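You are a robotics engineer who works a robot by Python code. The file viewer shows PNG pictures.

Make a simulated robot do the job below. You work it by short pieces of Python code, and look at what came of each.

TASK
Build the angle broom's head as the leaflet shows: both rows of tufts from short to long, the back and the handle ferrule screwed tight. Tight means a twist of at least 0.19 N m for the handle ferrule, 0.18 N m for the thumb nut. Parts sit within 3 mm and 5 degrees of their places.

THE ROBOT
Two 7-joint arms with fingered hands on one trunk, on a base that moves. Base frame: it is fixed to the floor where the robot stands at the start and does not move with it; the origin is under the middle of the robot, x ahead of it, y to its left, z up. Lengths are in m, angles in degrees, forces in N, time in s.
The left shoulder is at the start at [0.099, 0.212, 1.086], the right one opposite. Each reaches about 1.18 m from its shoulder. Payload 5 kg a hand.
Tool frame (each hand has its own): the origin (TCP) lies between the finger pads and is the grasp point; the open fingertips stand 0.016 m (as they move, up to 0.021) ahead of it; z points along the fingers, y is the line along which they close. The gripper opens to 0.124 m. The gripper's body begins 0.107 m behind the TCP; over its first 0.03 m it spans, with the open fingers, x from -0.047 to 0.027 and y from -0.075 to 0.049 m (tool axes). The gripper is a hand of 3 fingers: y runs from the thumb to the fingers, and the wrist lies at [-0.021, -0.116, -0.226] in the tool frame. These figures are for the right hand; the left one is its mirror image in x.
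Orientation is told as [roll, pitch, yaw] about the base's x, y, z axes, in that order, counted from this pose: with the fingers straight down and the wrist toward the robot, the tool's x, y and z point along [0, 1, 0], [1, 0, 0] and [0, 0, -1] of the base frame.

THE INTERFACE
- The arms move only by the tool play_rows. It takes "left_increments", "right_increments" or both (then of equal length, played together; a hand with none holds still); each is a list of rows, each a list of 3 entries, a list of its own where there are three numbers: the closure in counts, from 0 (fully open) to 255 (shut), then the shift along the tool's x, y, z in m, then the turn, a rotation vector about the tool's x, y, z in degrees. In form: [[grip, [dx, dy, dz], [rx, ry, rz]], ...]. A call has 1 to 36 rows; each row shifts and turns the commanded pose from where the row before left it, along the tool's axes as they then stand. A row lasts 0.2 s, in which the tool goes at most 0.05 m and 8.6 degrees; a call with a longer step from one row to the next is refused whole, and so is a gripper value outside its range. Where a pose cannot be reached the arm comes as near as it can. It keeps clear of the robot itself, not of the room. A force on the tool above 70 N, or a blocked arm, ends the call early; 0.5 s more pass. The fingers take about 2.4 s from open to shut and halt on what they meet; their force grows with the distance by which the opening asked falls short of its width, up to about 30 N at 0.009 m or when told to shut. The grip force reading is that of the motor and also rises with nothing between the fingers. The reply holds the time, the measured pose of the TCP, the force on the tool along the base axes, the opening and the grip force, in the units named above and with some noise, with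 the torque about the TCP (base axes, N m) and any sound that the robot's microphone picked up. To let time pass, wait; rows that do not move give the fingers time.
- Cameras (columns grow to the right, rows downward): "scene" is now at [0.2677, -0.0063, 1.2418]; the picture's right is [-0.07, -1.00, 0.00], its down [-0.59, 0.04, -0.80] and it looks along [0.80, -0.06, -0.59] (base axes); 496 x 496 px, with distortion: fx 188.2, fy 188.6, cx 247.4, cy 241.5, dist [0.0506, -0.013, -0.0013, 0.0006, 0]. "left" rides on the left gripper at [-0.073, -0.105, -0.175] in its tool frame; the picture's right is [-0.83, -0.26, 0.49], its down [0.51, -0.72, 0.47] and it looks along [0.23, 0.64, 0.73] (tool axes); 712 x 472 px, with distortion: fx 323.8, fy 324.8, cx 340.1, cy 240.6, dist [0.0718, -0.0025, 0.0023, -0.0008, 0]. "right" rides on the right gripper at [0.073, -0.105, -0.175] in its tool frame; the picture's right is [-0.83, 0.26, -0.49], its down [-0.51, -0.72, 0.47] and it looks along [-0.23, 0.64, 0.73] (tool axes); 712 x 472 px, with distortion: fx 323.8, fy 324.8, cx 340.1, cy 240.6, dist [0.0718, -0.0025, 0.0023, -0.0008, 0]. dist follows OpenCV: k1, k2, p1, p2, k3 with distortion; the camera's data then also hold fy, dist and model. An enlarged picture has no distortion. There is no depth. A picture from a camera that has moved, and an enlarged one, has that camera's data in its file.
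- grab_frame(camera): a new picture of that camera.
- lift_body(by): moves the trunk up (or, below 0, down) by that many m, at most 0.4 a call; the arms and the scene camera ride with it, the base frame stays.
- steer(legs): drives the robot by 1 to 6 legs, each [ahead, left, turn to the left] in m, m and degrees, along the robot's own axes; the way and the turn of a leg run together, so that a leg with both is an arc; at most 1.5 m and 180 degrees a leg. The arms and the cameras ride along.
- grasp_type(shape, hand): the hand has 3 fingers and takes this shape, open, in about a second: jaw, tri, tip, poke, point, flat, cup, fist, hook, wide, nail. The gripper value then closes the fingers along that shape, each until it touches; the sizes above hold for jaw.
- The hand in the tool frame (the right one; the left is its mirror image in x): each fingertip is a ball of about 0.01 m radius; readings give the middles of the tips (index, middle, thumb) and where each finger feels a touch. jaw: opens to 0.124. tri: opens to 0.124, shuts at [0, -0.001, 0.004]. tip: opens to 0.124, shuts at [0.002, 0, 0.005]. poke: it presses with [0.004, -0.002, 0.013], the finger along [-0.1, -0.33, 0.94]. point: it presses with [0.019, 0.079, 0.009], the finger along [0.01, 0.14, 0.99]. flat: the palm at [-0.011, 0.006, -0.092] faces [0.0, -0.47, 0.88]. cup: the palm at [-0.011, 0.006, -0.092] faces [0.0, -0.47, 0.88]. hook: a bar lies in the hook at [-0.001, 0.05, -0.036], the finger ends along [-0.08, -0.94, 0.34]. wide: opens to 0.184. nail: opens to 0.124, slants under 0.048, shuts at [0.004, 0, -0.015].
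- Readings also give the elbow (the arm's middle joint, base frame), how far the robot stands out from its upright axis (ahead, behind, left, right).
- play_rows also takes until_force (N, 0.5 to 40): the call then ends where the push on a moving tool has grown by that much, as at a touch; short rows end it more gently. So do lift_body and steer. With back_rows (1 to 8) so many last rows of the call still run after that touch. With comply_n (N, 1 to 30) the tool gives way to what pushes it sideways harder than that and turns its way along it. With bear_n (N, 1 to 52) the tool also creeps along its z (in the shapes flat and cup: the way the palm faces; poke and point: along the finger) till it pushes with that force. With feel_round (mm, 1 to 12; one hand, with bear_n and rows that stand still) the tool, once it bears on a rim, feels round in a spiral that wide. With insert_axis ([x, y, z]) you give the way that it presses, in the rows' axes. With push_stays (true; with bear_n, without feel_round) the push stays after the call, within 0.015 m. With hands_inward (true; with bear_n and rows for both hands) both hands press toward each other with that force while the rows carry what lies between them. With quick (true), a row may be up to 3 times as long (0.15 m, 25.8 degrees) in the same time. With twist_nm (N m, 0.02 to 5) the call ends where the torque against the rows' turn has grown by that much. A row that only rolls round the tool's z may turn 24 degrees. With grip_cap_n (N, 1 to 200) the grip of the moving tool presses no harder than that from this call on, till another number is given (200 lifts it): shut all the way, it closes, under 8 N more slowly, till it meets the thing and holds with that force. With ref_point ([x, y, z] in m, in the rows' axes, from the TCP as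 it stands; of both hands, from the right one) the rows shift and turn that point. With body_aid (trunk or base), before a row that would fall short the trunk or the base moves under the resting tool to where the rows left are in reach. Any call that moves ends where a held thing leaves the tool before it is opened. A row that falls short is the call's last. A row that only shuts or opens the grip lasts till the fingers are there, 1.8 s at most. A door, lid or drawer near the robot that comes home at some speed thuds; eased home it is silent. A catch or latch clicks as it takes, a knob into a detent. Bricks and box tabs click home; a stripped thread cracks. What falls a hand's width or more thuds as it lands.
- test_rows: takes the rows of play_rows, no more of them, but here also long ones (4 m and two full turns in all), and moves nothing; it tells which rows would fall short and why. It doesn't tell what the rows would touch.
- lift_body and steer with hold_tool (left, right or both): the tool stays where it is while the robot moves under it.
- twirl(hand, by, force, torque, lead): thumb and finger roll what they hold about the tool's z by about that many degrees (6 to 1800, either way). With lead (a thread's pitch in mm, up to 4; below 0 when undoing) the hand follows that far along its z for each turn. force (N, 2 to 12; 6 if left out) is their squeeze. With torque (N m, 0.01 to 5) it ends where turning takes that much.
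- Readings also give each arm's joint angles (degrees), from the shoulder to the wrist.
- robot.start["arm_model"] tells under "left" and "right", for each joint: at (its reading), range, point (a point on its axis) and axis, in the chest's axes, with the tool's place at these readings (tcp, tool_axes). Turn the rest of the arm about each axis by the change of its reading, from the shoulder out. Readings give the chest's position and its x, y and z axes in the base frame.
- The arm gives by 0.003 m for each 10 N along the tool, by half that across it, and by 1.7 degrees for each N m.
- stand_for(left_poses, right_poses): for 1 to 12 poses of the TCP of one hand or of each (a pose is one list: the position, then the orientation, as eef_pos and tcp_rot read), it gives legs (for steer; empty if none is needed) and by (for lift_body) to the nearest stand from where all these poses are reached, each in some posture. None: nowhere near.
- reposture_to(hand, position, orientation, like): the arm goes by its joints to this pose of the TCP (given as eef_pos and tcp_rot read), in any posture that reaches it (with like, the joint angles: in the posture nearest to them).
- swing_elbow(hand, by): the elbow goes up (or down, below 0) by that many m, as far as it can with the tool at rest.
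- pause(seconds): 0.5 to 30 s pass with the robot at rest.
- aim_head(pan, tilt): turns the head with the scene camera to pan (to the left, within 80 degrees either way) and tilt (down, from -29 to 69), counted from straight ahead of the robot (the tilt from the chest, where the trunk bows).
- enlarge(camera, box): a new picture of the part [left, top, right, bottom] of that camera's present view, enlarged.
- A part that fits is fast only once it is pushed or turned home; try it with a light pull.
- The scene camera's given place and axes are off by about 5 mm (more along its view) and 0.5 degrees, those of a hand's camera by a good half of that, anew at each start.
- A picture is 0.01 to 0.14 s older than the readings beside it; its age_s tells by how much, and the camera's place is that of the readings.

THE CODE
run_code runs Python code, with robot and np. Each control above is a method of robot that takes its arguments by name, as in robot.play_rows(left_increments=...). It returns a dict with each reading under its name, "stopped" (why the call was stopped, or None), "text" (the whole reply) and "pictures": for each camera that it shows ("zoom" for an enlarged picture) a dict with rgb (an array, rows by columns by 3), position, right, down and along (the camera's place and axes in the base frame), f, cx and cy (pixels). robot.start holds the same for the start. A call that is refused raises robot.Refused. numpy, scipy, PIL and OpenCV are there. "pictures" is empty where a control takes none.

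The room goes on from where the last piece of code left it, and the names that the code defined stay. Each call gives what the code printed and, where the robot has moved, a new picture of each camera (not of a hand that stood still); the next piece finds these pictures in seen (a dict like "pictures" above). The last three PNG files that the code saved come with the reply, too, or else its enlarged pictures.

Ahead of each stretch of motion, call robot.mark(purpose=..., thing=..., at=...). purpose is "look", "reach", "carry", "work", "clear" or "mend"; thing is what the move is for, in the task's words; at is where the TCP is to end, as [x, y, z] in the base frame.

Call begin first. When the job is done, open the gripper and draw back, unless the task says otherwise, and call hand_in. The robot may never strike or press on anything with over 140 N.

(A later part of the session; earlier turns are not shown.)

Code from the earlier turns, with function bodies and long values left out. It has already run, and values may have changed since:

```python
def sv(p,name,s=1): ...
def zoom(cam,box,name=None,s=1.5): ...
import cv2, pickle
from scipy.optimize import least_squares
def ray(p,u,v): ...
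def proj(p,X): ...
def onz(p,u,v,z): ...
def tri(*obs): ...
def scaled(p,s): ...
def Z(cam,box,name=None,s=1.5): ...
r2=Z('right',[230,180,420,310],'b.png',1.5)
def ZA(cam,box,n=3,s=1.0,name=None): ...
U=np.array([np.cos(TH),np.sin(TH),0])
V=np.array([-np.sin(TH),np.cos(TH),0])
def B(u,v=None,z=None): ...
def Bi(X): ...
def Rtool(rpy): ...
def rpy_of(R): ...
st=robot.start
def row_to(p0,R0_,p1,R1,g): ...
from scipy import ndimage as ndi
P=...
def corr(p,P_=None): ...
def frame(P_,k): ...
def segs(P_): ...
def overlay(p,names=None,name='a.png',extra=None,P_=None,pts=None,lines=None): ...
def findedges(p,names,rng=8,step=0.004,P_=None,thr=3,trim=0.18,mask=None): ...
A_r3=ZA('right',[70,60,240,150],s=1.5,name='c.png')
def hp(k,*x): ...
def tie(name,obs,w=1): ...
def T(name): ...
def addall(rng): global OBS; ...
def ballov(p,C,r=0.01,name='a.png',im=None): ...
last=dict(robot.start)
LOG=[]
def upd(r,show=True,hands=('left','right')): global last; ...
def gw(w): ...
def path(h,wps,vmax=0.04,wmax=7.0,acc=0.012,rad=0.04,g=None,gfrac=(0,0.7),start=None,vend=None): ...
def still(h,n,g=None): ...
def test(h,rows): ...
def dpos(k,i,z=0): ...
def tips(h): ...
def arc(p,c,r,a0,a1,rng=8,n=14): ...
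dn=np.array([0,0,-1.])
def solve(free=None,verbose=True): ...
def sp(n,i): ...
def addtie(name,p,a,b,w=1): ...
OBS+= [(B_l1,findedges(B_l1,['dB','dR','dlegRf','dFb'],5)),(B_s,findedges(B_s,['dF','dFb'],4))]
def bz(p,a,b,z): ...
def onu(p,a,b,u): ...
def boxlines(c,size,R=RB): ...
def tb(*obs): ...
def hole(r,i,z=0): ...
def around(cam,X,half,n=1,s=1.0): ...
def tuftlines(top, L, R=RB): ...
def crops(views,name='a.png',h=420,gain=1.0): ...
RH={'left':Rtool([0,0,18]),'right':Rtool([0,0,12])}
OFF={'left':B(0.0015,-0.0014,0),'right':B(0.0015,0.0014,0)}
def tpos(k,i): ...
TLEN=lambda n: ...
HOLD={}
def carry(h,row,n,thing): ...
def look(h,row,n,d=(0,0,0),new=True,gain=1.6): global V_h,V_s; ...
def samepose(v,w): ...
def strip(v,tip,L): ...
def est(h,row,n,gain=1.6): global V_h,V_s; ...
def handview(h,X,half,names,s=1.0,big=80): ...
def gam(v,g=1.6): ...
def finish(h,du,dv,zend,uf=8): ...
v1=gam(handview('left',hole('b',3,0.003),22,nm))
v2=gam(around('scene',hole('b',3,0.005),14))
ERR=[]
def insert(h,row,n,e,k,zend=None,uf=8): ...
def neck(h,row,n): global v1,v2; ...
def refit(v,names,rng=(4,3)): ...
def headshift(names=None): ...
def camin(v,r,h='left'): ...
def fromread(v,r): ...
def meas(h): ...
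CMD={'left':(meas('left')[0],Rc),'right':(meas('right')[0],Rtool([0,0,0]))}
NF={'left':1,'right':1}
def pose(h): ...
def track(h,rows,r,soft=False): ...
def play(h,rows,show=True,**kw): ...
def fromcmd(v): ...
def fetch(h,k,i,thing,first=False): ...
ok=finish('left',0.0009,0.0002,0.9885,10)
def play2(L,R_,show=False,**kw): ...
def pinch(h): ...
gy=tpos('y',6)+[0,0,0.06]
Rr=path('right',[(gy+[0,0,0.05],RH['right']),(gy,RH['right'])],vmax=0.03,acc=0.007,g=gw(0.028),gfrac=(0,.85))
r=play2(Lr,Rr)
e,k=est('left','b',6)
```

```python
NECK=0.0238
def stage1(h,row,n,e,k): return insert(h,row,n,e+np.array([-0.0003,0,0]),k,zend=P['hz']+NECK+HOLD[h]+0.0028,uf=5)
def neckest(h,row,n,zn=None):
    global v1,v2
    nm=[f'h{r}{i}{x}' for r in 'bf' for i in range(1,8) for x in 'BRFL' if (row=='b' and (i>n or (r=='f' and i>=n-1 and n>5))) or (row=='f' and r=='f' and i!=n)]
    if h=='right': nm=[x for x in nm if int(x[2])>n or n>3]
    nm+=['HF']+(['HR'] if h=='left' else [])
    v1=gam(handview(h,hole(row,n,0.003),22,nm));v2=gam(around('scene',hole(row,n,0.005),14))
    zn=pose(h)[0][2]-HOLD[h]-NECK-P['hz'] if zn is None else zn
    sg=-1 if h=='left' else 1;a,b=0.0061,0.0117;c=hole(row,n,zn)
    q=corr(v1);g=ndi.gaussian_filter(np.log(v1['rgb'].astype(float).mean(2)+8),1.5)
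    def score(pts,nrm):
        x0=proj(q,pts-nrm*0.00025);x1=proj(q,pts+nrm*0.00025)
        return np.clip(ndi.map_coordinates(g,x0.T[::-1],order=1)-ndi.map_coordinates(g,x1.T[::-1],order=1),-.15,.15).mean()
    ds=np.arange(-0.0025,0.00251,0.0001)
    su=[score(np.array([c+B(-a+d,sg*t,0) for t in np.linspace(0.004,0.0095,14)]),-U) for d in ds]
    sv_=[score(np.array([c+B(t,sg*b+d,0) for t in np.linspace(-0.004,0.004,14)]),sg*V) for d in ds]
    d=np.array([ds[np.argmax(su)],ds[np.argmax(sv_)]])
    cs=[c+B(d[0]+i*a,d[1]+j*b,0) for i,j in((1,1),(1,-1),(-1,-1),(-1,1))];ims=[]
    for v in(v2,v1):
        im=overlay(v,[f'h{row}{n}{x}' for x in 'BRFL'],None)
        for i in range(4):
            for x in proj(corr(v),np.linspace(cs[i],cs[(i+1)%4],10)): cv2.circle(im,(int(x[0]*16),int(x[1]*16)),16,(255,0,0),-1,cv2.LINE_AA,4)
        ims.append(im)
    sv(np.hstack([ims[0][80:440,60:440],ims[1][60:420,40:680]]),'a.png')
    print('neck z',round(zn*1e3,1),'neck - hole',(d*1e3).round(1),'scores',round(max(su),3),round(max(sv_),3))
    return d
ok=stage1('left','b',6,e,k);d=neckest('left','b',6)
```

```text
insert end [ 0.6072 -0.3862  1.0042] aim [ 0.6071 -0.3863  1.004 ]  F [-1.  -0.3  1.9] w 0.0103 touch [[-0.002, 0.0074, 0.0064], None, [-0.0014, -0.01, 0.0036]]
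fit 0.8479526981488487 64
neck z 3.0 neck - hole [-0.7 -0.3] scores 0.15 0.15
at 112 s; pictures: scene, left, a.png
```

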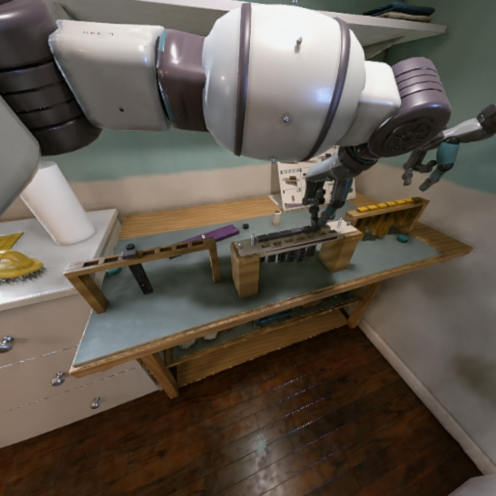

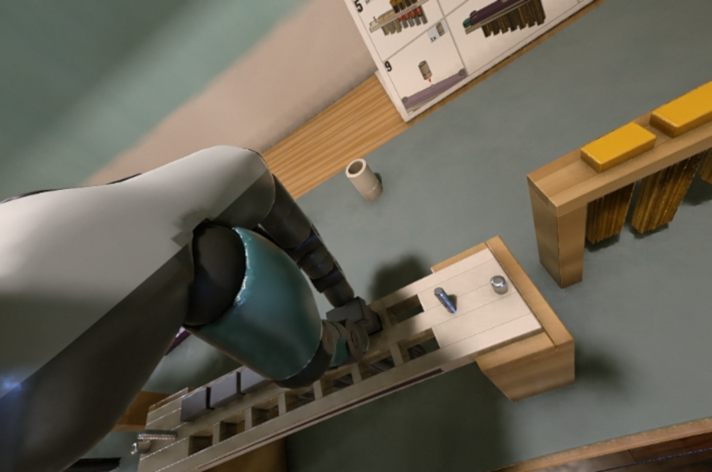

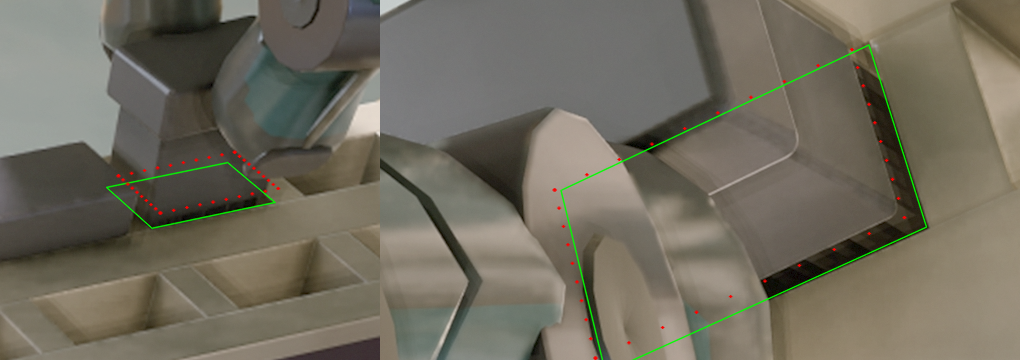

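```python
src_fix=True
def neckest(h,row,n,zn=None):
    global v1,v2
    if row=='b': nm=[f'h{r}{i}{x}' for r in 'bf' for i in range(1,8) for x in 'BRFL' if i>n or (r=='f' and i>=n-1 and n>5)]+['HF','HR']
    else: nm=[f'hf{i}{x}' for i in range(1,8) for x in 'BRFL' if i>n]+['HF','HL']
    v1=gam(handview(h,hole(row,n,0.003),22,nm));v2=gam(around('scene',hole(row,n,0.005),14))
    zn=pose(h)[0][2]-HOLD[h]-NECK-P['hz'] if zn is None else zn
    sg=-1 if h=='left' else 1;a,b=0.0061,0.0117;c=hole(row,n,zn)
    q=corr(v1);g=ndi.gaussian_filter(np.log(v1['rgb'].astype(float).mean(2)+8),1.5)
    def score(pts,nrm):
        x0=proj(q,pts-nrm*0.0002);x1=proj(q,pts+nrm*0.0002)
        return np.median(ndi.map_coordinates(g,x0.T[::-1],order=1)-ndi.map_coordinates(g,x1.T[::-1],order=1))
    ds=np.arange(-0.0025,0.00251,0.0001)
    su=[score(np.array([c+B(-a+d,sg*t,0) for t in np.linspace(0.004,0.0095,14)]),-U) for d in ds]
    sv_=[score(np.array([c+B(t,sg*b+d,0) for t in np.linspace(-0.004,0.004,14)]),sg*V) for d in ds]
    d=np.array([ds[np.argmax(su)],ds[np.argmax(sv_)]])
    cs=[c+B(d[0]+i*a,d[1]+j*b,0) for i,j in((1,1),(1,-1),(-1,-1),(-1,1))];ims=[]
    for v in(v2,v1):
        im=overlay(v,[f'h{row}{n}{x}' for x in 'BRFL'],None)
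        for i in range(4):
            for x in proj(corr(v),np.linspace(cs[i],cs[(i+1)%4],10)): cv2.circle(im,(int(x[0]*16),int(x[1]*16)),16,(255,0,0),-1,cv2.LINE_AA,4)
        ims.append(im)
    sv(np.hstack([ims[0][80:440,60:440],ims[1][60:420,40:680]]),'a.png')
    print('neck z',round(zn*1e3,1),'neck - hole',(d*1e3).round(1),'scores',round(max(su),3),round(max(sv_),3))
    return d
ok=finish('left',0.0004,-0.0002,0.9885,10)
if ok:
    fetch('left','d',3,'longest dark tuft');carry('left','b',7,'longest dark tuft');e,k=est('left','b',7)
print(ERR[-5:])
```

```text
finish [ 0.6076 -0.3864  1.0009] stopped in row 6 (left hand): the force on the tool changed by as much as was asked; the commanded pose now lies on the row's line, as far along as the tool got F [-0.5 -0.8 -0.4] w 0.0091 touch [[-0.0026, 0.0071, 0.0064], None, [-0.0017, -0.0102, 0.004]]
[(100.9, 'r', (1.0, 0.1, 1.5)), (102.6, 'l', (1.3, 0.5, 0.7)), (107.0, 'l', (0.9, -0.7, 0.9)), (112.3, 'l', (0.7, 1.2, 1.1)), (114.0, 'l', (1.1, 1.4, 0.1))]
at 114 s; pictures: scene, left
```

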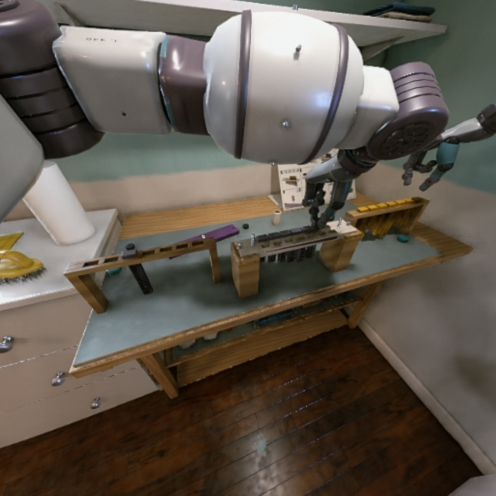

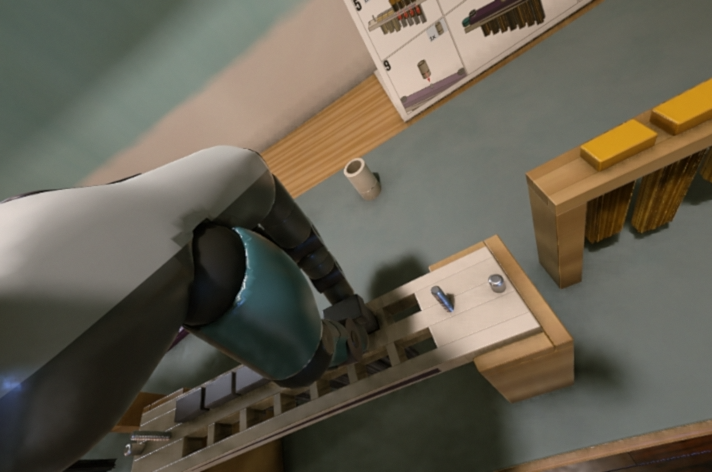

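```python
d=neckest('left','b',6)
print(last['left_fingertips'])
```

```text
fit 0.7933203317538142 63
neck z -0.3 neck - hole [0.9 0.7] scores 0.743 0.858
[[-0.0033, 0.0136, 0.0065], [0.0117, -0.0036, -0.0712], [-0.0007, -0.0184, 0.0043]]
at 114 s; pictures: a.png
```

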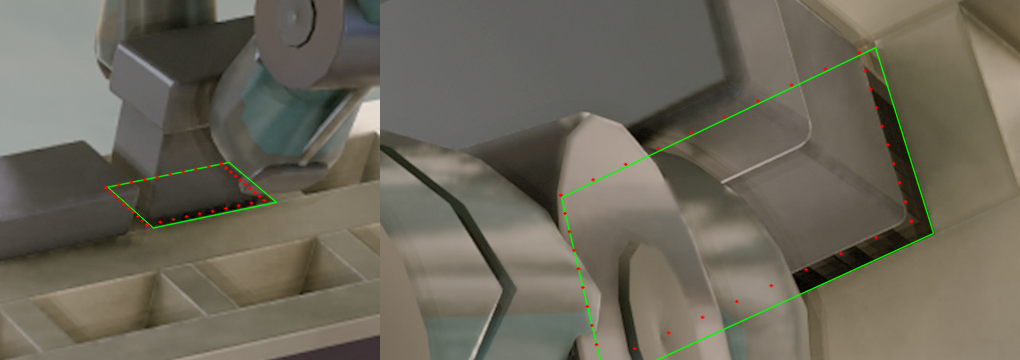

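```python
nm=[f'hf{i}{x}' for i in range(3,8) for x in 'BRFL']+[f'hb7{x}' for x in 'BRFL']
Ws=refit(around('scene',hole('f',6),41,s=2),nm);print(Ws['rms'],Ws['nE'])
v2=gam(samepose(around('scene',hole('b',6,0.005),10,n=3,s=1.5),Ws),2.0)
sv(overlay(v2,[f'hb6{x}' for x in 'BRFL'],None),'a.png')
hc=Bi(hole('b',6))
for dz in(0,0.001,0.002): print(dz,'FR by hand',((bz(v1,913-380+40,224+60,P['hz']+dz)-hc)*1e3).round(1),'BR',((bz(v1,860-380+40,52+60,P['hz']+dz)-hc)*1e3).round(1))
```

```text
0.6409665344281213 96
0 FR by hand [ -5.6 -11.2   0. ] BR [  6.8 -11.2   0. ]
0.001 FR by hand [ -6.  -11.5   1. ] BR [  6.3 -11.5   1. ]
0.002 FR by hand [ -6.5 -11.8   2. ] BR [  5.8 -11.8   2. ]
at 114 s; pictures: a.png
```

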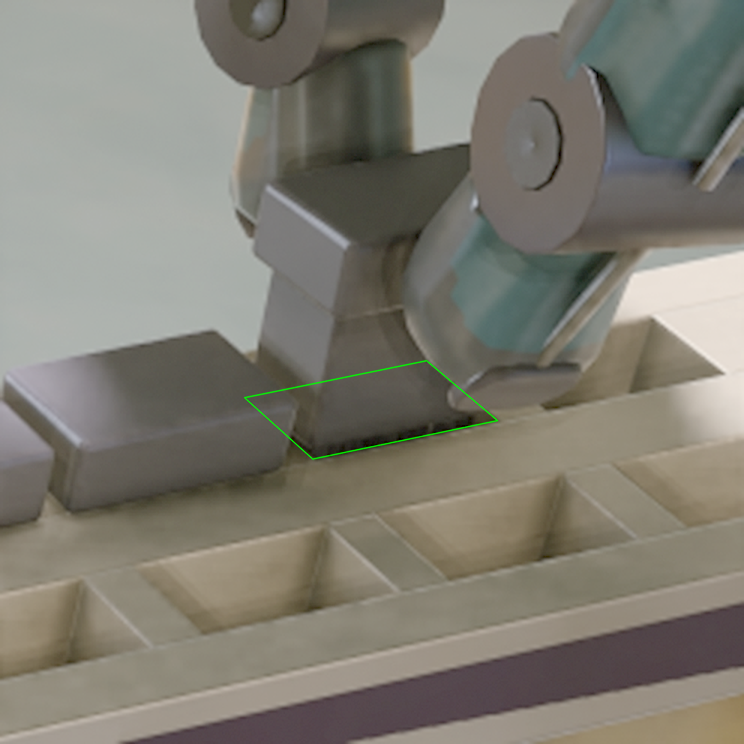

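```python
ok=finish('left',-0.0007,-0.0002,0.9880,10)
if ok:
    fetch('left','d',3,'longest dark tuft');carry('left','b',7,'longest dark tuft');e,k=est('left','b',7)
print(ERR[-5:])
```

```text
finish [ 0.6073 -0.3864  0.9881] None F [-0.9  0.8  0.6] w 0.0099 touch [[-0.002, 0.0076, 0.0065], None, [-0.0009, -0.0099, 0.004]]
at grip [0.6434 0.0661 0.9853] aim [0.6434 0.0653 0.986 ] None [0.1, -0.2, 18.2] F [-0.8  0.6  0.1]
grip w 0.0113 F [1.2 0.8 3.9] tips [[-0.0028, 0.0163, 0.0057], [0.0, -0.017, 0.0029]] touch [[-0.0017, 0.0108, 0.0088], None, [-0.0008, -0.0074, 0.0037]]
hover [ 0.605  -0.4168  1.1161] err mm [-0.   0.3 -0.1] [0.1, -0.2, 18.1] None w 0.0114 touch [[-0.0021, 0.0082, 0.0055], None, [-0.0016, -0.0093, 0.0043]] q [153.6, 0.3, -90.5, 87.3, 81.5, -100.0, 101.6] elb [0.55 0.04 1.32]
fit 0.87 96 width err -0.4 0.6 | d tip [4.3 0.7] slope [-0.037 -0.006] d head [-0.6 -0.1] by touch [-1.7 -1.4] tip - hole [4.3 1.  4.9]
[(115.9, 'l', (1.4, 0.4, 0.2)), (117.6, 'l', (0.9, 0.3, 0.3)), (121.9, 'l', (0.0, 0.8, -0.7)), (123.8, 'l', (0.2, 1.5, 1.2)), (129.2, 'l', (-0.0, 1.7, -0.3))]
at 129 s; pictures: scene, left, a.png
```

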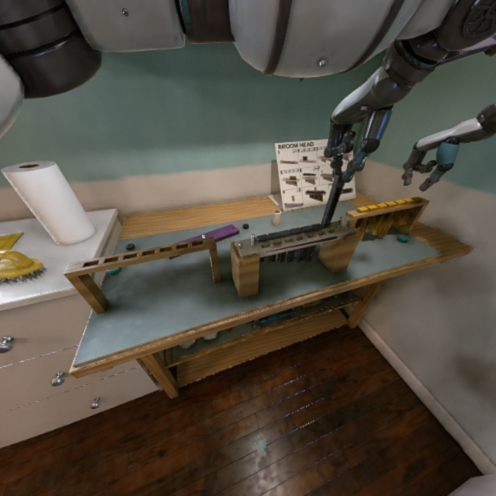

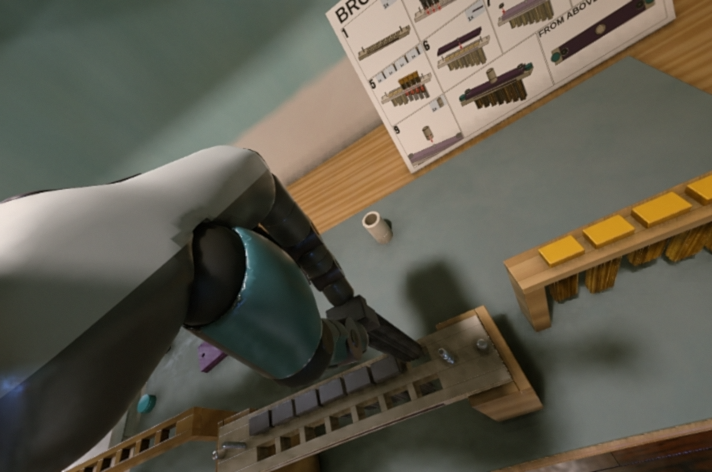

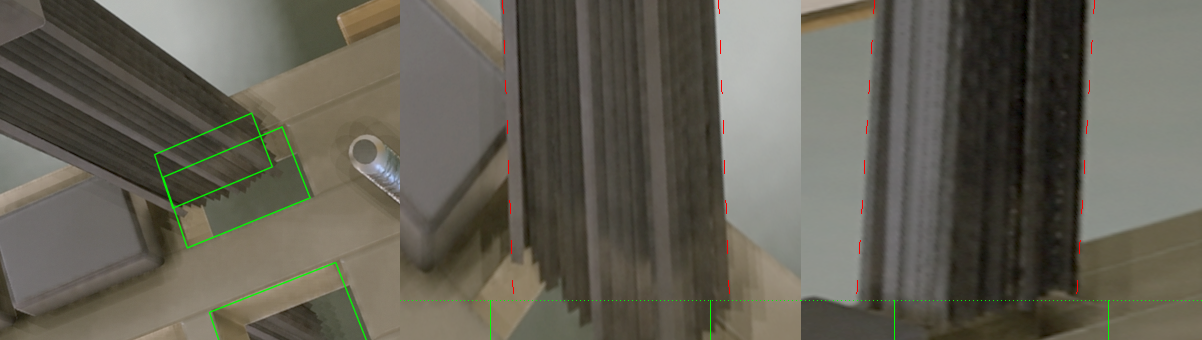

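```python
def stage1(h,row,n,e,k): return insert(h,row,n,e,k,zend=P['hz']+NECK+HOLD[h]+0.0040,uf=5)
def neckest(h,row,n):
    global v1,v2
    if row=='b':
        nm=[f'h{r}{i}{x}' for r in 'bf' for i in range(1,8) for x in 'BRFL' if i>n or (r=='f' and i>=n-1 and n>5)]+['HF','HR'];ns=[f'hf{i}{x}' for i in range(1,8) for x in 'BRFL']
    else:
        nm=[f'hf{i}{x}' for i in range(1,8) for x in 'BRFL' if i>n]+['HF','HL'];ns=[f'hf{i}{x}' for i in range(1,8) for x in 'BRFL' if i>n]+['HF','HR']
    v1=gam(handview(h,hole(row,n,0.003),22,nm))
    Ws=refit(around('scene',hole('f',n),41,s=2),ns);v2=gam(samepose(around('scene',hole(row,n,0.005),14,n=2),Ws))
    zn=pose(h)[0][2]-HOLD[h]-NECK-P['hz']
    sg=-1 if h=='left' else 1;a,b=0.0061,0.0117;c=hole(row,n,zn)
    def scan(v,pts,nrm,ds,w):
        q=corr(v);g=ndi.gaussian_filter(np.log(v['rgb'].astype(float).mean(2)+8),1.2);o=[]
        for d in ds:
            x0=proj(q,pts+nrm*(d-w));x1=proj(q,pts+nrm*(d+w))
            o.append(np.mean(ndi.map_coordinates(g,x0.T[::-1],order=1)-ndi.map_coordinates(g,x1.T[::-1],order=1)))
        d=ds[np.argmax(o)];r=pts.mean(0)-q['position']
        return d,(r@nrm)/r[2],max(o)      # edge lies at d + slope*dz along nrm
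    ds=np.arange(-0.003,0.00301,0.0001)
    e1=scan(v1,np.array([c+B(-a,sg*t,0) for t in np.linspace(0.004,0.0095,20)]),-U,ds,.0002)
    e2=scan(v1,np.array([c+B(t,sg*b,0) for t in np.linspace(-0.004,0.004,20)]),sg*V,ds,.0002)
    e3=scan(v2,np.array([c+B(-a,t,0) for t in np.linspace(-0.002,0.009,30)]),-U,ds*1.3,.0004)
    dz=(e3[0]-e1[0])/(e1[1]-e3[1]);dz=np.clip(dz,-0.0025,0.0025)
    d=np.array([-(e1[0]+e1[1]*dz),sg*(e2[0]+e2[1]*dz)])
    cs=[c+B(d[0]+i*a,d[1]+j*b,dz) for i,j in((1,1),(1,-1),(-1,-1),(-1,1))];ims=[]
    for v in(v2,v1):
        im=overlay(v,[f'h{row}{n}{x}' for x in 'BRFL'],None)
        for i in range(4):
            for x in proj(corr(v),np.linspace(cs[i],cs[(i+1)%4],8)): cv2.circle(im,(int(x[0]*16),int(x[1]*16)),14,(255,0,0),-1,cv2.LINE_AA,4)
        ims.append(im)
    sv(np.hstack([ims[0][110:410,100:400],ims[1][90:390,100:620]]),'a.png')
    print('neck z',round(zn*1e3,1),'dz',round(dz*1e3,1),'neck - hole',(d*1e3).round(1),'scores',[round(float(e[2]),2) for e in(e1,e2,e3)])
    return d
ok=stage1('left','b',7,e,k);d=neckest('left','b',7)
```

```text
insert end [ 0.6048 -0.417   1.0048] aim [ 0.6049 -0.4171  1.005 ]  F [-0.8 -1.  -0.2] w 0.0115 touch [[-0.0021, 0.0077, 0.0054], None, [-0.0011, -0.0085, 0.0043]]
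fit 1.0200592783267288 33
neck z 3.9 dz -2.5 neck - hole [-0.8 -0.6] scores [0.98, 0.65, 0.29]
at 135 s; pictures: scene, left, a.png
```

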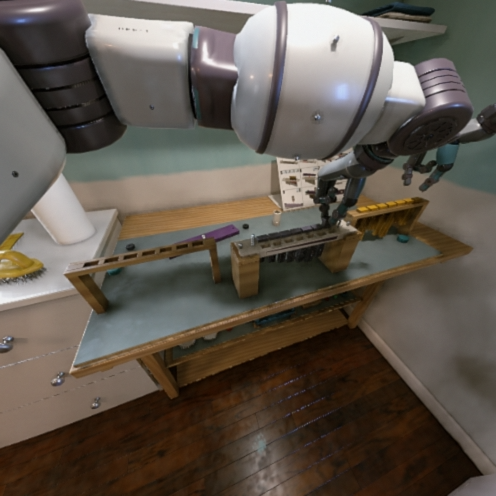

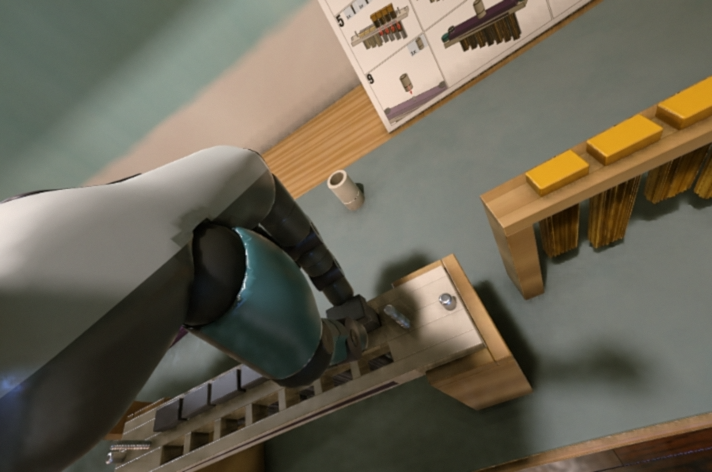

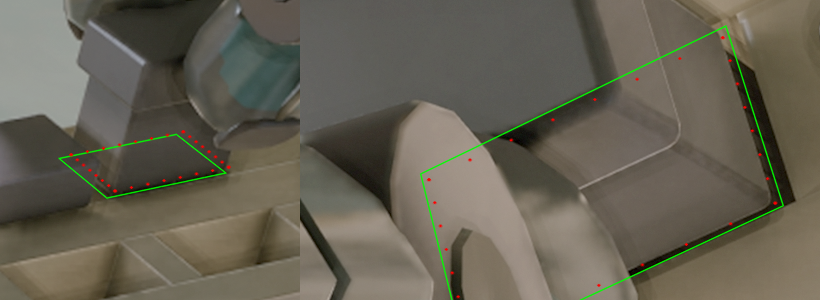

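```python
ok=finish('left',0.0004,-0.0003,0.9883,10)
G_r1=ZA('right',[170,240,390,390],n=2,s=1.5);G_r2=ZA('right',[0,170,200,320],n=2,s=1.5);G_cap=ZA('right',[215,370,335,450],n=2,s=1.0)
G_s=around('scene',tpos('y',6)+[0,0,0.03],30,n=2,s=1.5);G_read=dict(last);G_cmd=pose('right')
def tips(h): p,R=pose(h); return p+np.array(last[h+'_fingertips'])@R.T
L=[]
for i in range(1,8): L+=boxlines(tpos('y',i)+[0,0,0.0045],(0.016,0.028,0.009))
for v,nme in((fromcmd(G_r1),'a.png'),(G_s,'b.png')): ballov(v,tips('right')[::2],name=nme,im=overlay(v,['yB','yF','yR','yL'],None,lines=L))
print(camin(G_r1,last,'right'),Bi(pose('right')[0]),rpy_of(pose('right')[1]))
```

```text
finish [ 0.6052 -0.4173  0.9883] None F [ 0.8 -0.9 -0.2] w 0.0115 touch [[-0.001, 0.0078, 0.0047], None, [-0.0013, -0.0093, 0.004]]
(array([  73.6, -104.9, -174.6]), array([-0.2311,  0.6409,  0.732 ]), array([-0.8312,  0.2611, -0.491 ])) [ 0.6445 -0.7506  1.0331] [ 0.  0. 12.]
at 136 s; pictures: scene, left, a.png, b.png
```

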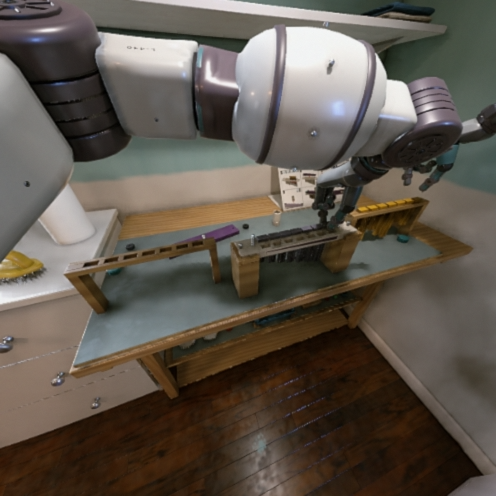

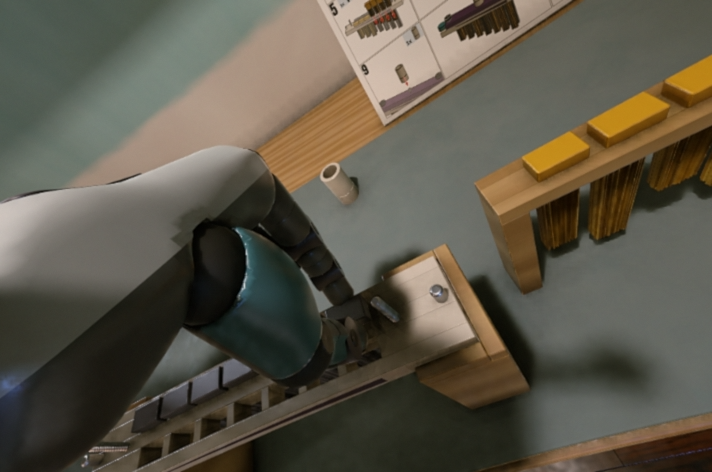

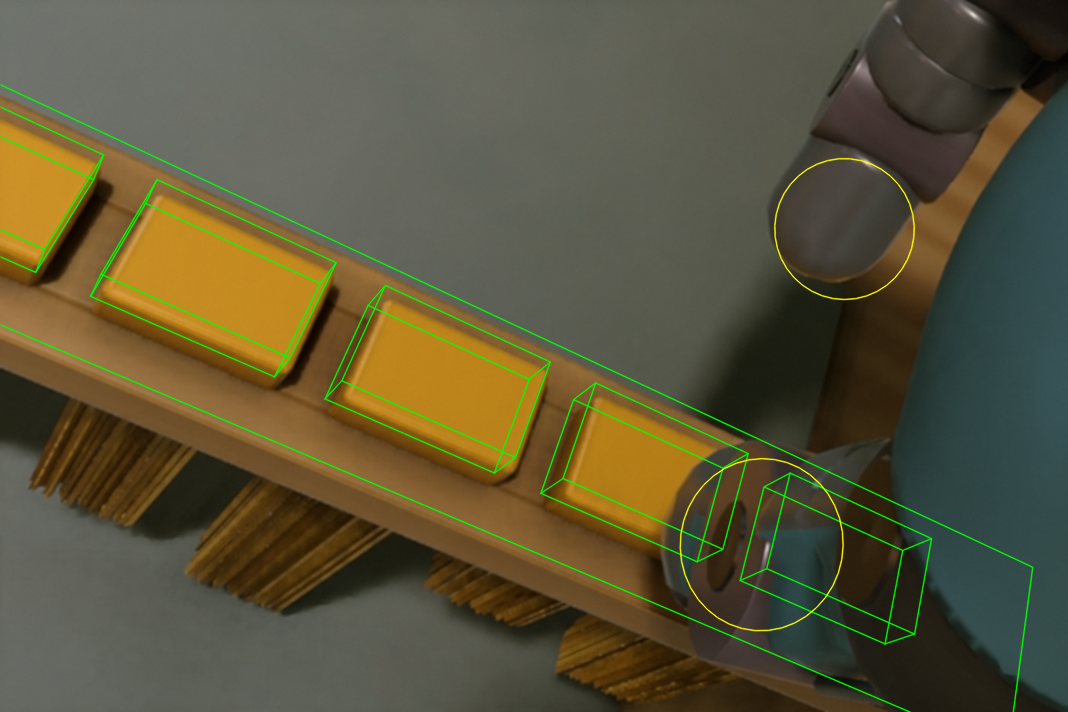

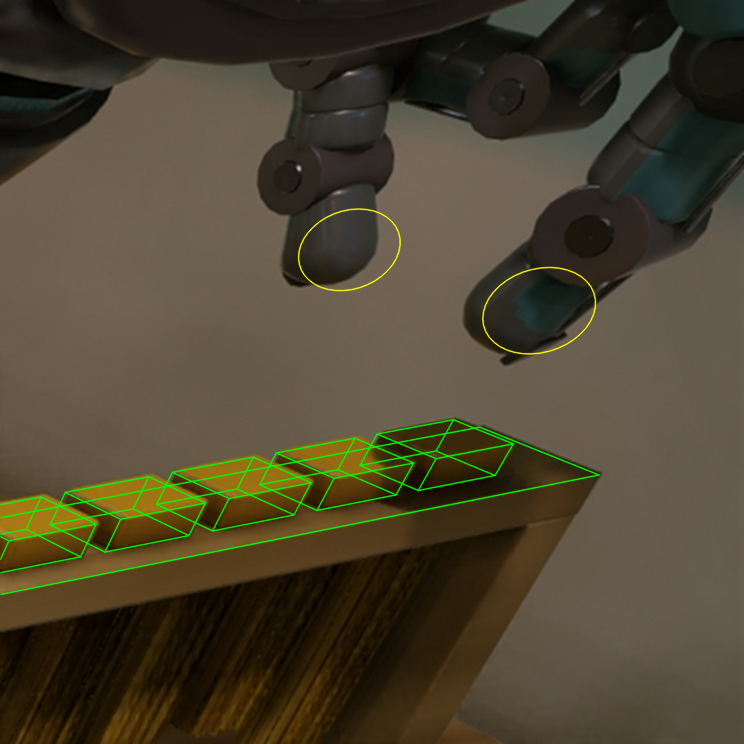

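```python
print([r['right_fingertips'] for r in LOG[-6:]][::2],[r['right_grip_width'] for r in LOG[-6:]],[tuple(Bi(r['right_eef_pos']).round(4)) for r in LOG[-3:]])
G_f=ZA('right',[310,250,385,320],n=2,s=1.0);G_fs=around('scene',tips('right')[::2].mean(0),16,n=2,s=1.0)
crops([gam(G_f),gam(G_fs)],h=475);sv(overlay(fromcmd(G_r2),['yB','yF','yR','yL','ylegLf','yfootL'],None,lines=L)[:,:800],'b.png');sv(G_cap,'c.png')
```

```text
[[[0.001, 0.023, 0.0048], [-0.0136, -0.0041, -0.0575], [0.0, -0.025, 0.0028]], [[0.001, 0.023, 0.0048], [-0.0136, -0.0041, -0.0575], [0.0, -0.025, 0.0028]], [[0.001, 0.023, 0.0048], [-0.0136, -0.0041, -0.0575], [0.0, -0.025, 0.0028]]] [0.0276, 0.0276, 0.0276, 0.0276, 0.0276, 0.0276] [(np.float64(0.645), np.float64(-0.7503), np.float64(1.0342)), (np.float64(0.645), np.float64(-0.7504), np.float64(1.034)), (np.float64(0.6451), np.float64(-0.7503), np.float64(1.034))]
at 136 s; pictures: a.png, b.png, c.png
```

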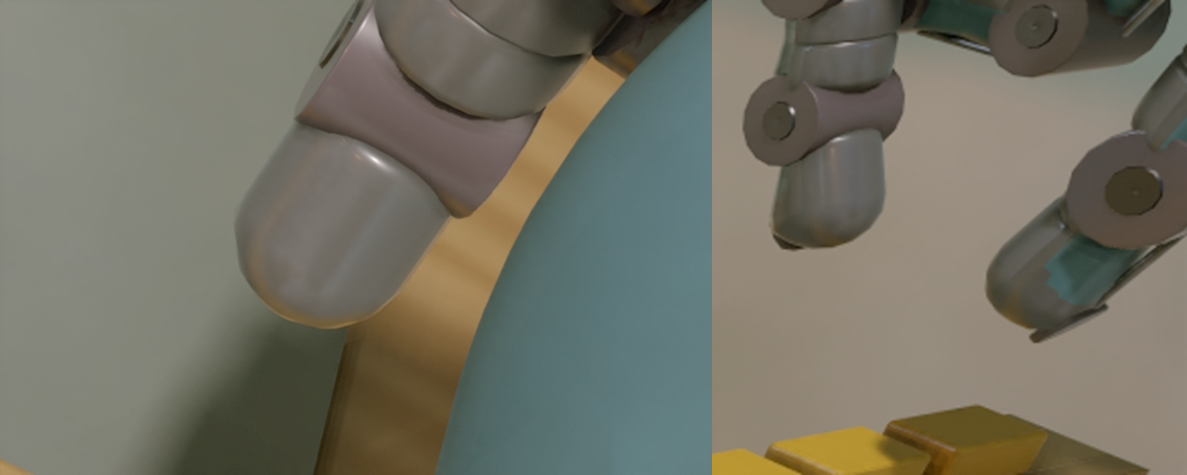

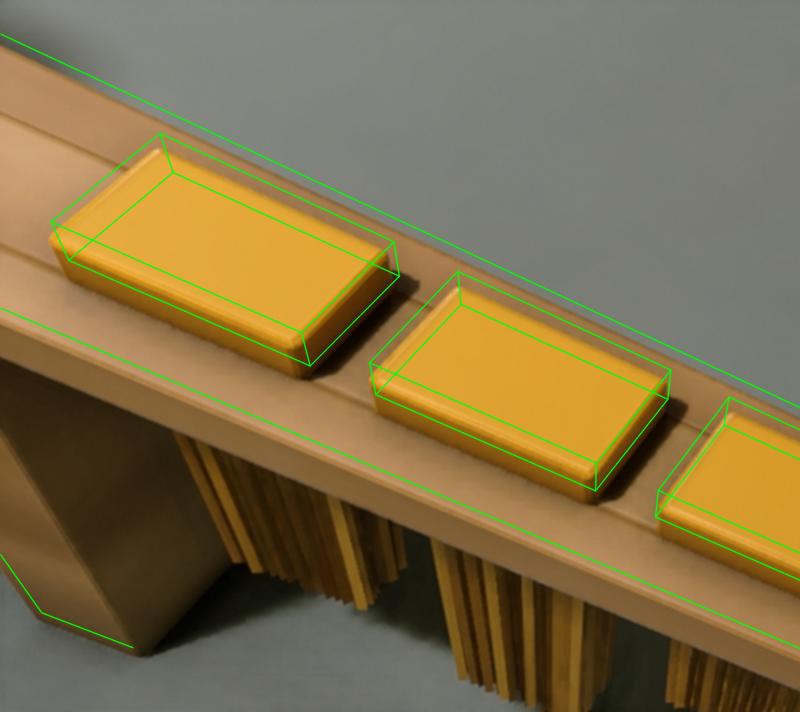

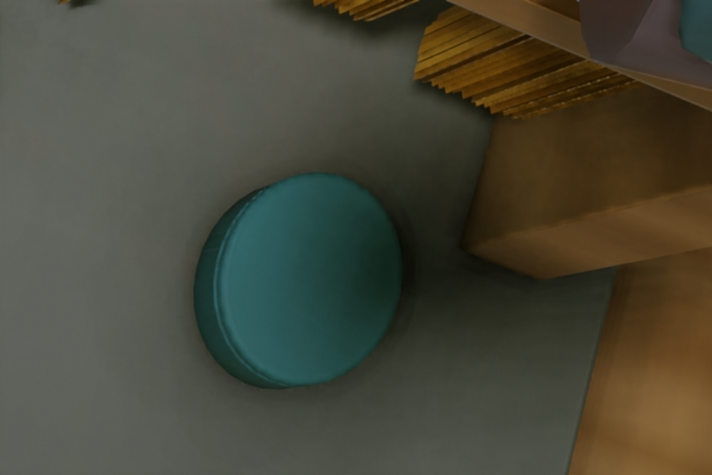

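```python
Gr1,Gr2,Gf,Gcap=[fromcmd(v) for v in(G_r1,G_r2,G_f,G_cap)]
tp=tips('right')
ftR=np.array(st['right_eef_pos'])+np.array(st['right_fingertips'])@Rtool([0,0,0]).T
def shiftview(v,dx,dy):
    v=dict(v);v['cx']+=dx;v['cy']+=dy;return v
EG=[(Gr1,findedges(shiftview(Gr1,-3,10),['yB','yF'],5,mask=lambda x:x[0]>640)),(Gr2,findedges(shiftview(Gr2,-3,12),['yB','yF'],5))]
print([len(E) for v,E in EG])
PG=[(Gr2,segs(P)['ylegLf'][1],(38,619)),(Gr2,tpos('y',1)+B(-0.008,-0.014,0),(305,381)),(Gr2,tpos('y',1)+B(-0.008,0.014,0.009),(48,239)),(Gr1,tpos('y',5)+B(-0.008,-0.014,0),(498,487)),(Gr1,tpos('y',5)+B(-0.008,0.014,0),(325,410)),(Gcap,segs(P)['ylegRf'][1],(543,280))]
BG=[(Gf,tp[0],arc(Gf,(323,241),87,40,190),0.0090),(G_fs,tp[0],arc(G_fs,(122,204),55,0,100,rng=10),0.0090),(G_fs,tp[2],arc(G_fs,(345,290),57,115,205,rng=10),0.0108)]
BS=[(r2,ftR[0],arc(r2,(676,281),58,80,190),0.009),(r2,ftR[1],arc(r2,(811,364),60,40,190),0.009)]
def mv(v,d): v=dict(v);v['position']=np.array(v['position'])+d;return v
def resR(x,split=False):
    Q=dict(P);Q.update({f'right{i}':x[i] for i in range(6)});dG=x[6:9];dS=x[9:12];dS2=x[12:15];S=segs(Q);R=[]
    def edge(v,E):
        X=np.array([S[e[0]][0]+(S[e[0]][1]-S[e[0]][0])*e[1] for e in E]);q=corr(v,Q);dep=(X-q['position'])@q['along']
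        return ((proj(q,X)-np.array([e[2] for e in E]))*np.array([e[3] for e in E])).sum(1)*dep/v['f']/0.0003*min(1,np.sqrt(20/len(E)))
    def pt(v,X,xy):
        q=corr(v,Q);return (proj(q,X)[0]-xy)*((X-q['position'])@q['along'])/v['f']/0.0004
    def ball(v,c,xy,r_):
        q=corr(v,Q);C=c+dn*0.0007-q['position'];d=((xy[:,0:1]-v['cx'])/v['f'])*q['right']+((xy[:,1:2]-v['cy'])/v['f'])*q['down']+q['along'];d/=np.linalg.norm(d,axis=1)[:,None]
        return (np.linalg.norm(np.cross(d,C),axis=1)-r_)/0.0004*.6
    for v,E in OBS:
        if v['cam']=='right': R.append(edge(mv(v,dS),E))
    R+=[pt(mv(A_r3,dS),T('nutR'),(359.5,290)),pt(mv(A_r3,dS),T('fer'),(881,421))]
    R+=[edge(mv(v,dG),E) for v,E in EG]+[pt(mv(v,dG),X,xy) for v,X,xy in PG]
    R+=[ball(mv(v,dG) if v['cam']=='right' else v,c+dG,xy,r_) for v,c,xy,r_ in BG]
    R+=[ball(fromread(v,st),c,xy,r_) for v,c,xy,r_ in BS]
    if split: return [round(float(np.sqrt(np.mean(r**2))),1) for r in R]
    return np.concatenate(R+[x[:3]/.003,x[3:6]/.005,dG/.003,dS/.003,dS2/.003])
s=least_squares(resR,np.r_[[P[f'right{i}'] for i in range(6)],np.zeros(9)],loss='soft_l1',x_scale=1e-3)
print('mount',s.x[:6],'hand now',Bi(s.x[6:9])*1e3,'hand start',Bi(s.x[9:12])*1e3,resR(s.x,True))
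```

```text
[17, 22]
mount [ 0.0013 -0.0007  0.007   0.0038  0.0045 -0.0038] hand now [1.717  3.3265 1.1472] hand start [0.5585 2.3472 1.712 ] [0.1, 0.1, 0.4, 0.4, 0.3, 0.5, 0.8, 0.9, 1.2, 0.8, 0.3, 1.4, 0.3, 0.4, 0.3, 0.4, 0.3]
at 136 s; pictures: none, as the robot has not moved
```

```python
for i in range(6): P[f'right{i}']=s.x[i]
BIAS={'left':B(0.0003,0.0008,-0.0003),'right':B(0.0010,0.0026,0.0008)}
def meas(h): return np.array(last[h+'_eef_pos'])+BIAS[h],Rtool(last[h+'_tcp_rot'])
CMD['right']=(CMD['right'][0]+s.x[6:9],CMD['right'][1]);NF['right']=5
CMD['left']=(CMD['left'][0]+BIAS['left'],CMD['left'][1])
_ZA=ZA
def ZA(cam,box,n=3,s=1.0,name=None):
    p=_ZA(cam,box,n,s,name)
    if cam!='scene': p['given']={k:p[k] for k in('position','right','down','along')};p=fromcmd(p)
    return p
def around(cam,X,half,n=1,s=1.0):
    p=dict(robot.grab_frame(camera=cam)['pictures'][cam]);p['cam']=cam
    if cam!='scene': p=fromcmd(p)
    x=proj(corr(p),X)[0];H,Wd=p['rgb'].shape[:2];hx=half*Wd/H
    cx=np.clip(x[0],hx,Wd-hx);cy=np.clip(x[1],half,H-half)
    return ZA(cam,[cx-hx,cy-half,cx+hx,cy+half],n=n,s=s)
OFF['right']=B(0.0008,0.0008,0);RH['right']=Rtool([0,0,12.5])
ZG=0.9863
h='left';p,R=pose(h)
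robot.mark(purpose='clear',thing='longest dark tuft',at=list(B(0.74,0.0,1.06)))
play(h,still(h,1,gw(0.028)),show=False)
g=tpos('y',6)-OFF['right'];g[2]=ZG
Lr=path(h,[([p[0],p[1],1.06],R),(B(0.74,0.0,1.06),Rtool([0,0,28]))],vmax=0.04,acc=0.009,rad=0.03)
Rr=path('right',[(g,RH['right'])],vmax=0.01,acc=0.003)
robot.mark(purpose='reach',thing='shortest yellow tuft',at=list(g))
r=play2(Lr,still('right',len(Lr)-len(Rr))+Rr);print(len(Lr),len(Rr),r['stopped'],Bi(meas('right')[0]),Bi(r['right_wrist_force']))
pinch('right')
crops([gam(around('right',tpos('y',6),45),1.3),gam(around('scene',tpos('y',6),25),1.5)],h=400)
```

```text
17 9 None [ 0.643  -0.7523  0.9871] [ 0.1932 -0.0518 -0.7   ]
grip w 0.0126 F [1.7 0.5 2.2] tips [[0.0036, 0.0137, 0.0062], [-0.0002, -0.0186, 0.0034]] touch [[0.0014, 0.0096, 0.0079], None, [0.0011, -0.0103, 0.004]]
at 143 s; pictures: scene, right, left, a.png
```

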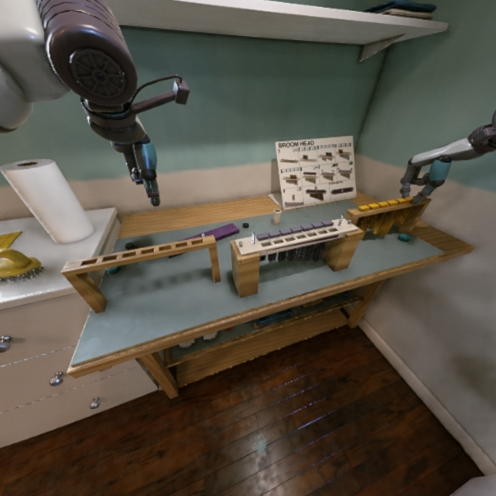

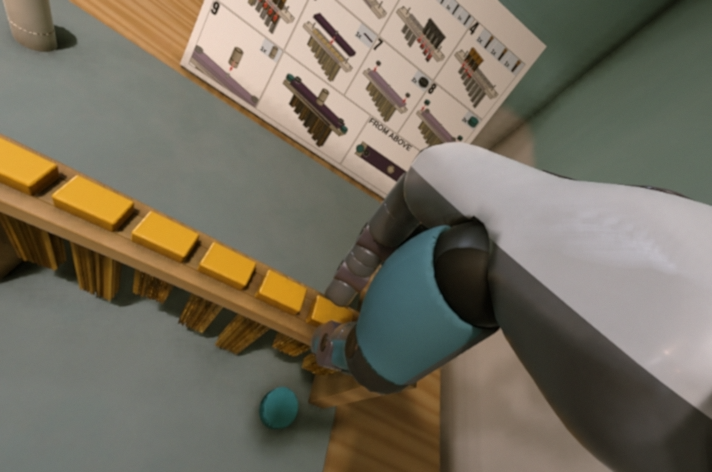

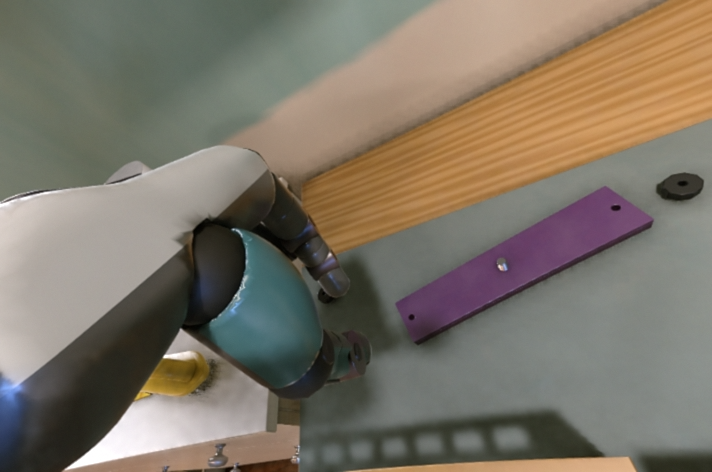

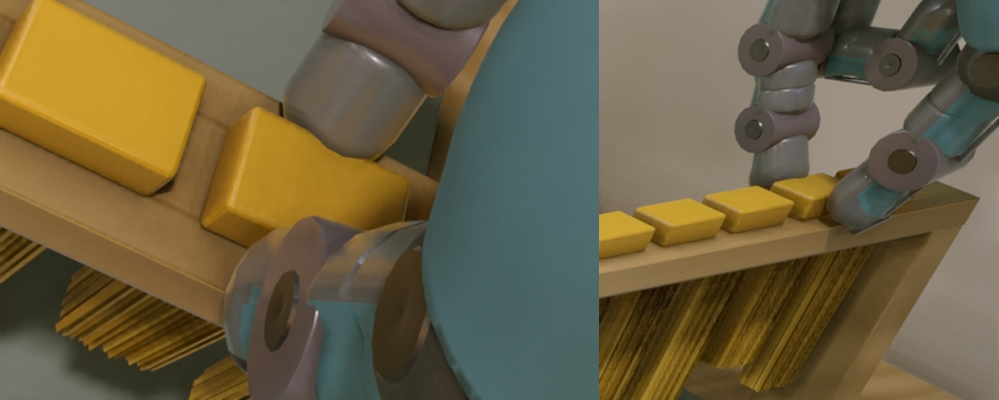

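```python
H_s=gam(ZA('scene',[240,200,345,285],n=2,s=1.6),1.3);sv(H_s['rgb'][100:700],'b.png')
def est(h,row,n,gain=1.6):
    global V_h,V_s
    p,R=pose(h);L=TLEN(n);tip=p+OFF[h]-[0,0,HOLD[h]+L]
    free=[f'hf{i}{x}' for i in range(n+1,8) for x in 'BRFL']+['HF','HL','HB']
    V_h=around(h,tip+[0,0,0.01],45,s=1.0);V_s=around('scene',tip+[0,0,0.02],30,s=1.0)
    Wd=refit(around(h,hole('f',n),80,s=1.0),free);
    if n>1 or 1: print('refit shift mm',(1e3*Bi(onz(corr(V_h),*proj(corr(samepose(V_h,Wd)),hole(row,n))[0],P['hz'])-hole(row,n))).round(1))
    V_h=samepose(V_h,Wd)
    a=strip(V_h,tip,L);b=strip(V_s,tip,L);A=np.array([Bi(a[0])[:2],Bi(b[0])[:2]])
    print('n',A.round(2).tolist(),'offs',round(a[1]*1e3,1),round(b[1]*1e3,1),'slopes',round(a[2],3),round(b[2],3))
    d=np.linalg.solve(A,[a[1],b[1]]);k=np.linalg.solve(A,[a[2],b[2]])
    t2=tip+B(d[0],d[1],0)
    c=[t2+B(a_*0.0051,b_*0.010,0) for a_,b_ in((1,1),(1,-1),(-1,-1),(-1,1))]
    o=overlay(gam(V_h,1.3),[f'hf{i}{x}' for i in(n,n+1) for x in 'BRFL']+['HF'],None,lines=[(c[i],c[(i+1)%4]) for i in range(4)])
    crops([o[80:420,160:560],a[3],b[3]],h=340)
    return Bi(t2-hole(row,n)),k
carry('right','f',1,'shortest yellow tuft');e,k=est('right','f',1);print(e,k)
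```

```text
hover [ 0.5808 -0.2333  1.0627] err mm [ 0.3 -0.  -0.1] [-0.1, 0.2, 12.3] None w 0.0121 touch [[0.002, 0.0065, 0.0058], None, [0.0009, -0.0098, 0.004]] q [125.8, 44.3, -60.6, 128.0, 72.8, -99.8, 64.7] elb [ 0.31 -0.63  1.1 ]
refit shift mm [0.5 2.3 0. ]
n [[-0.6, -0.8], [-0.44, -0.9]] offs 1.8 1.3 slopes -0.006 0.006
[-0.0028  0.      0.0049] [ 0.0537 -0.0329]
at 149 s; pictures: scene, right, b.png, a.png
```

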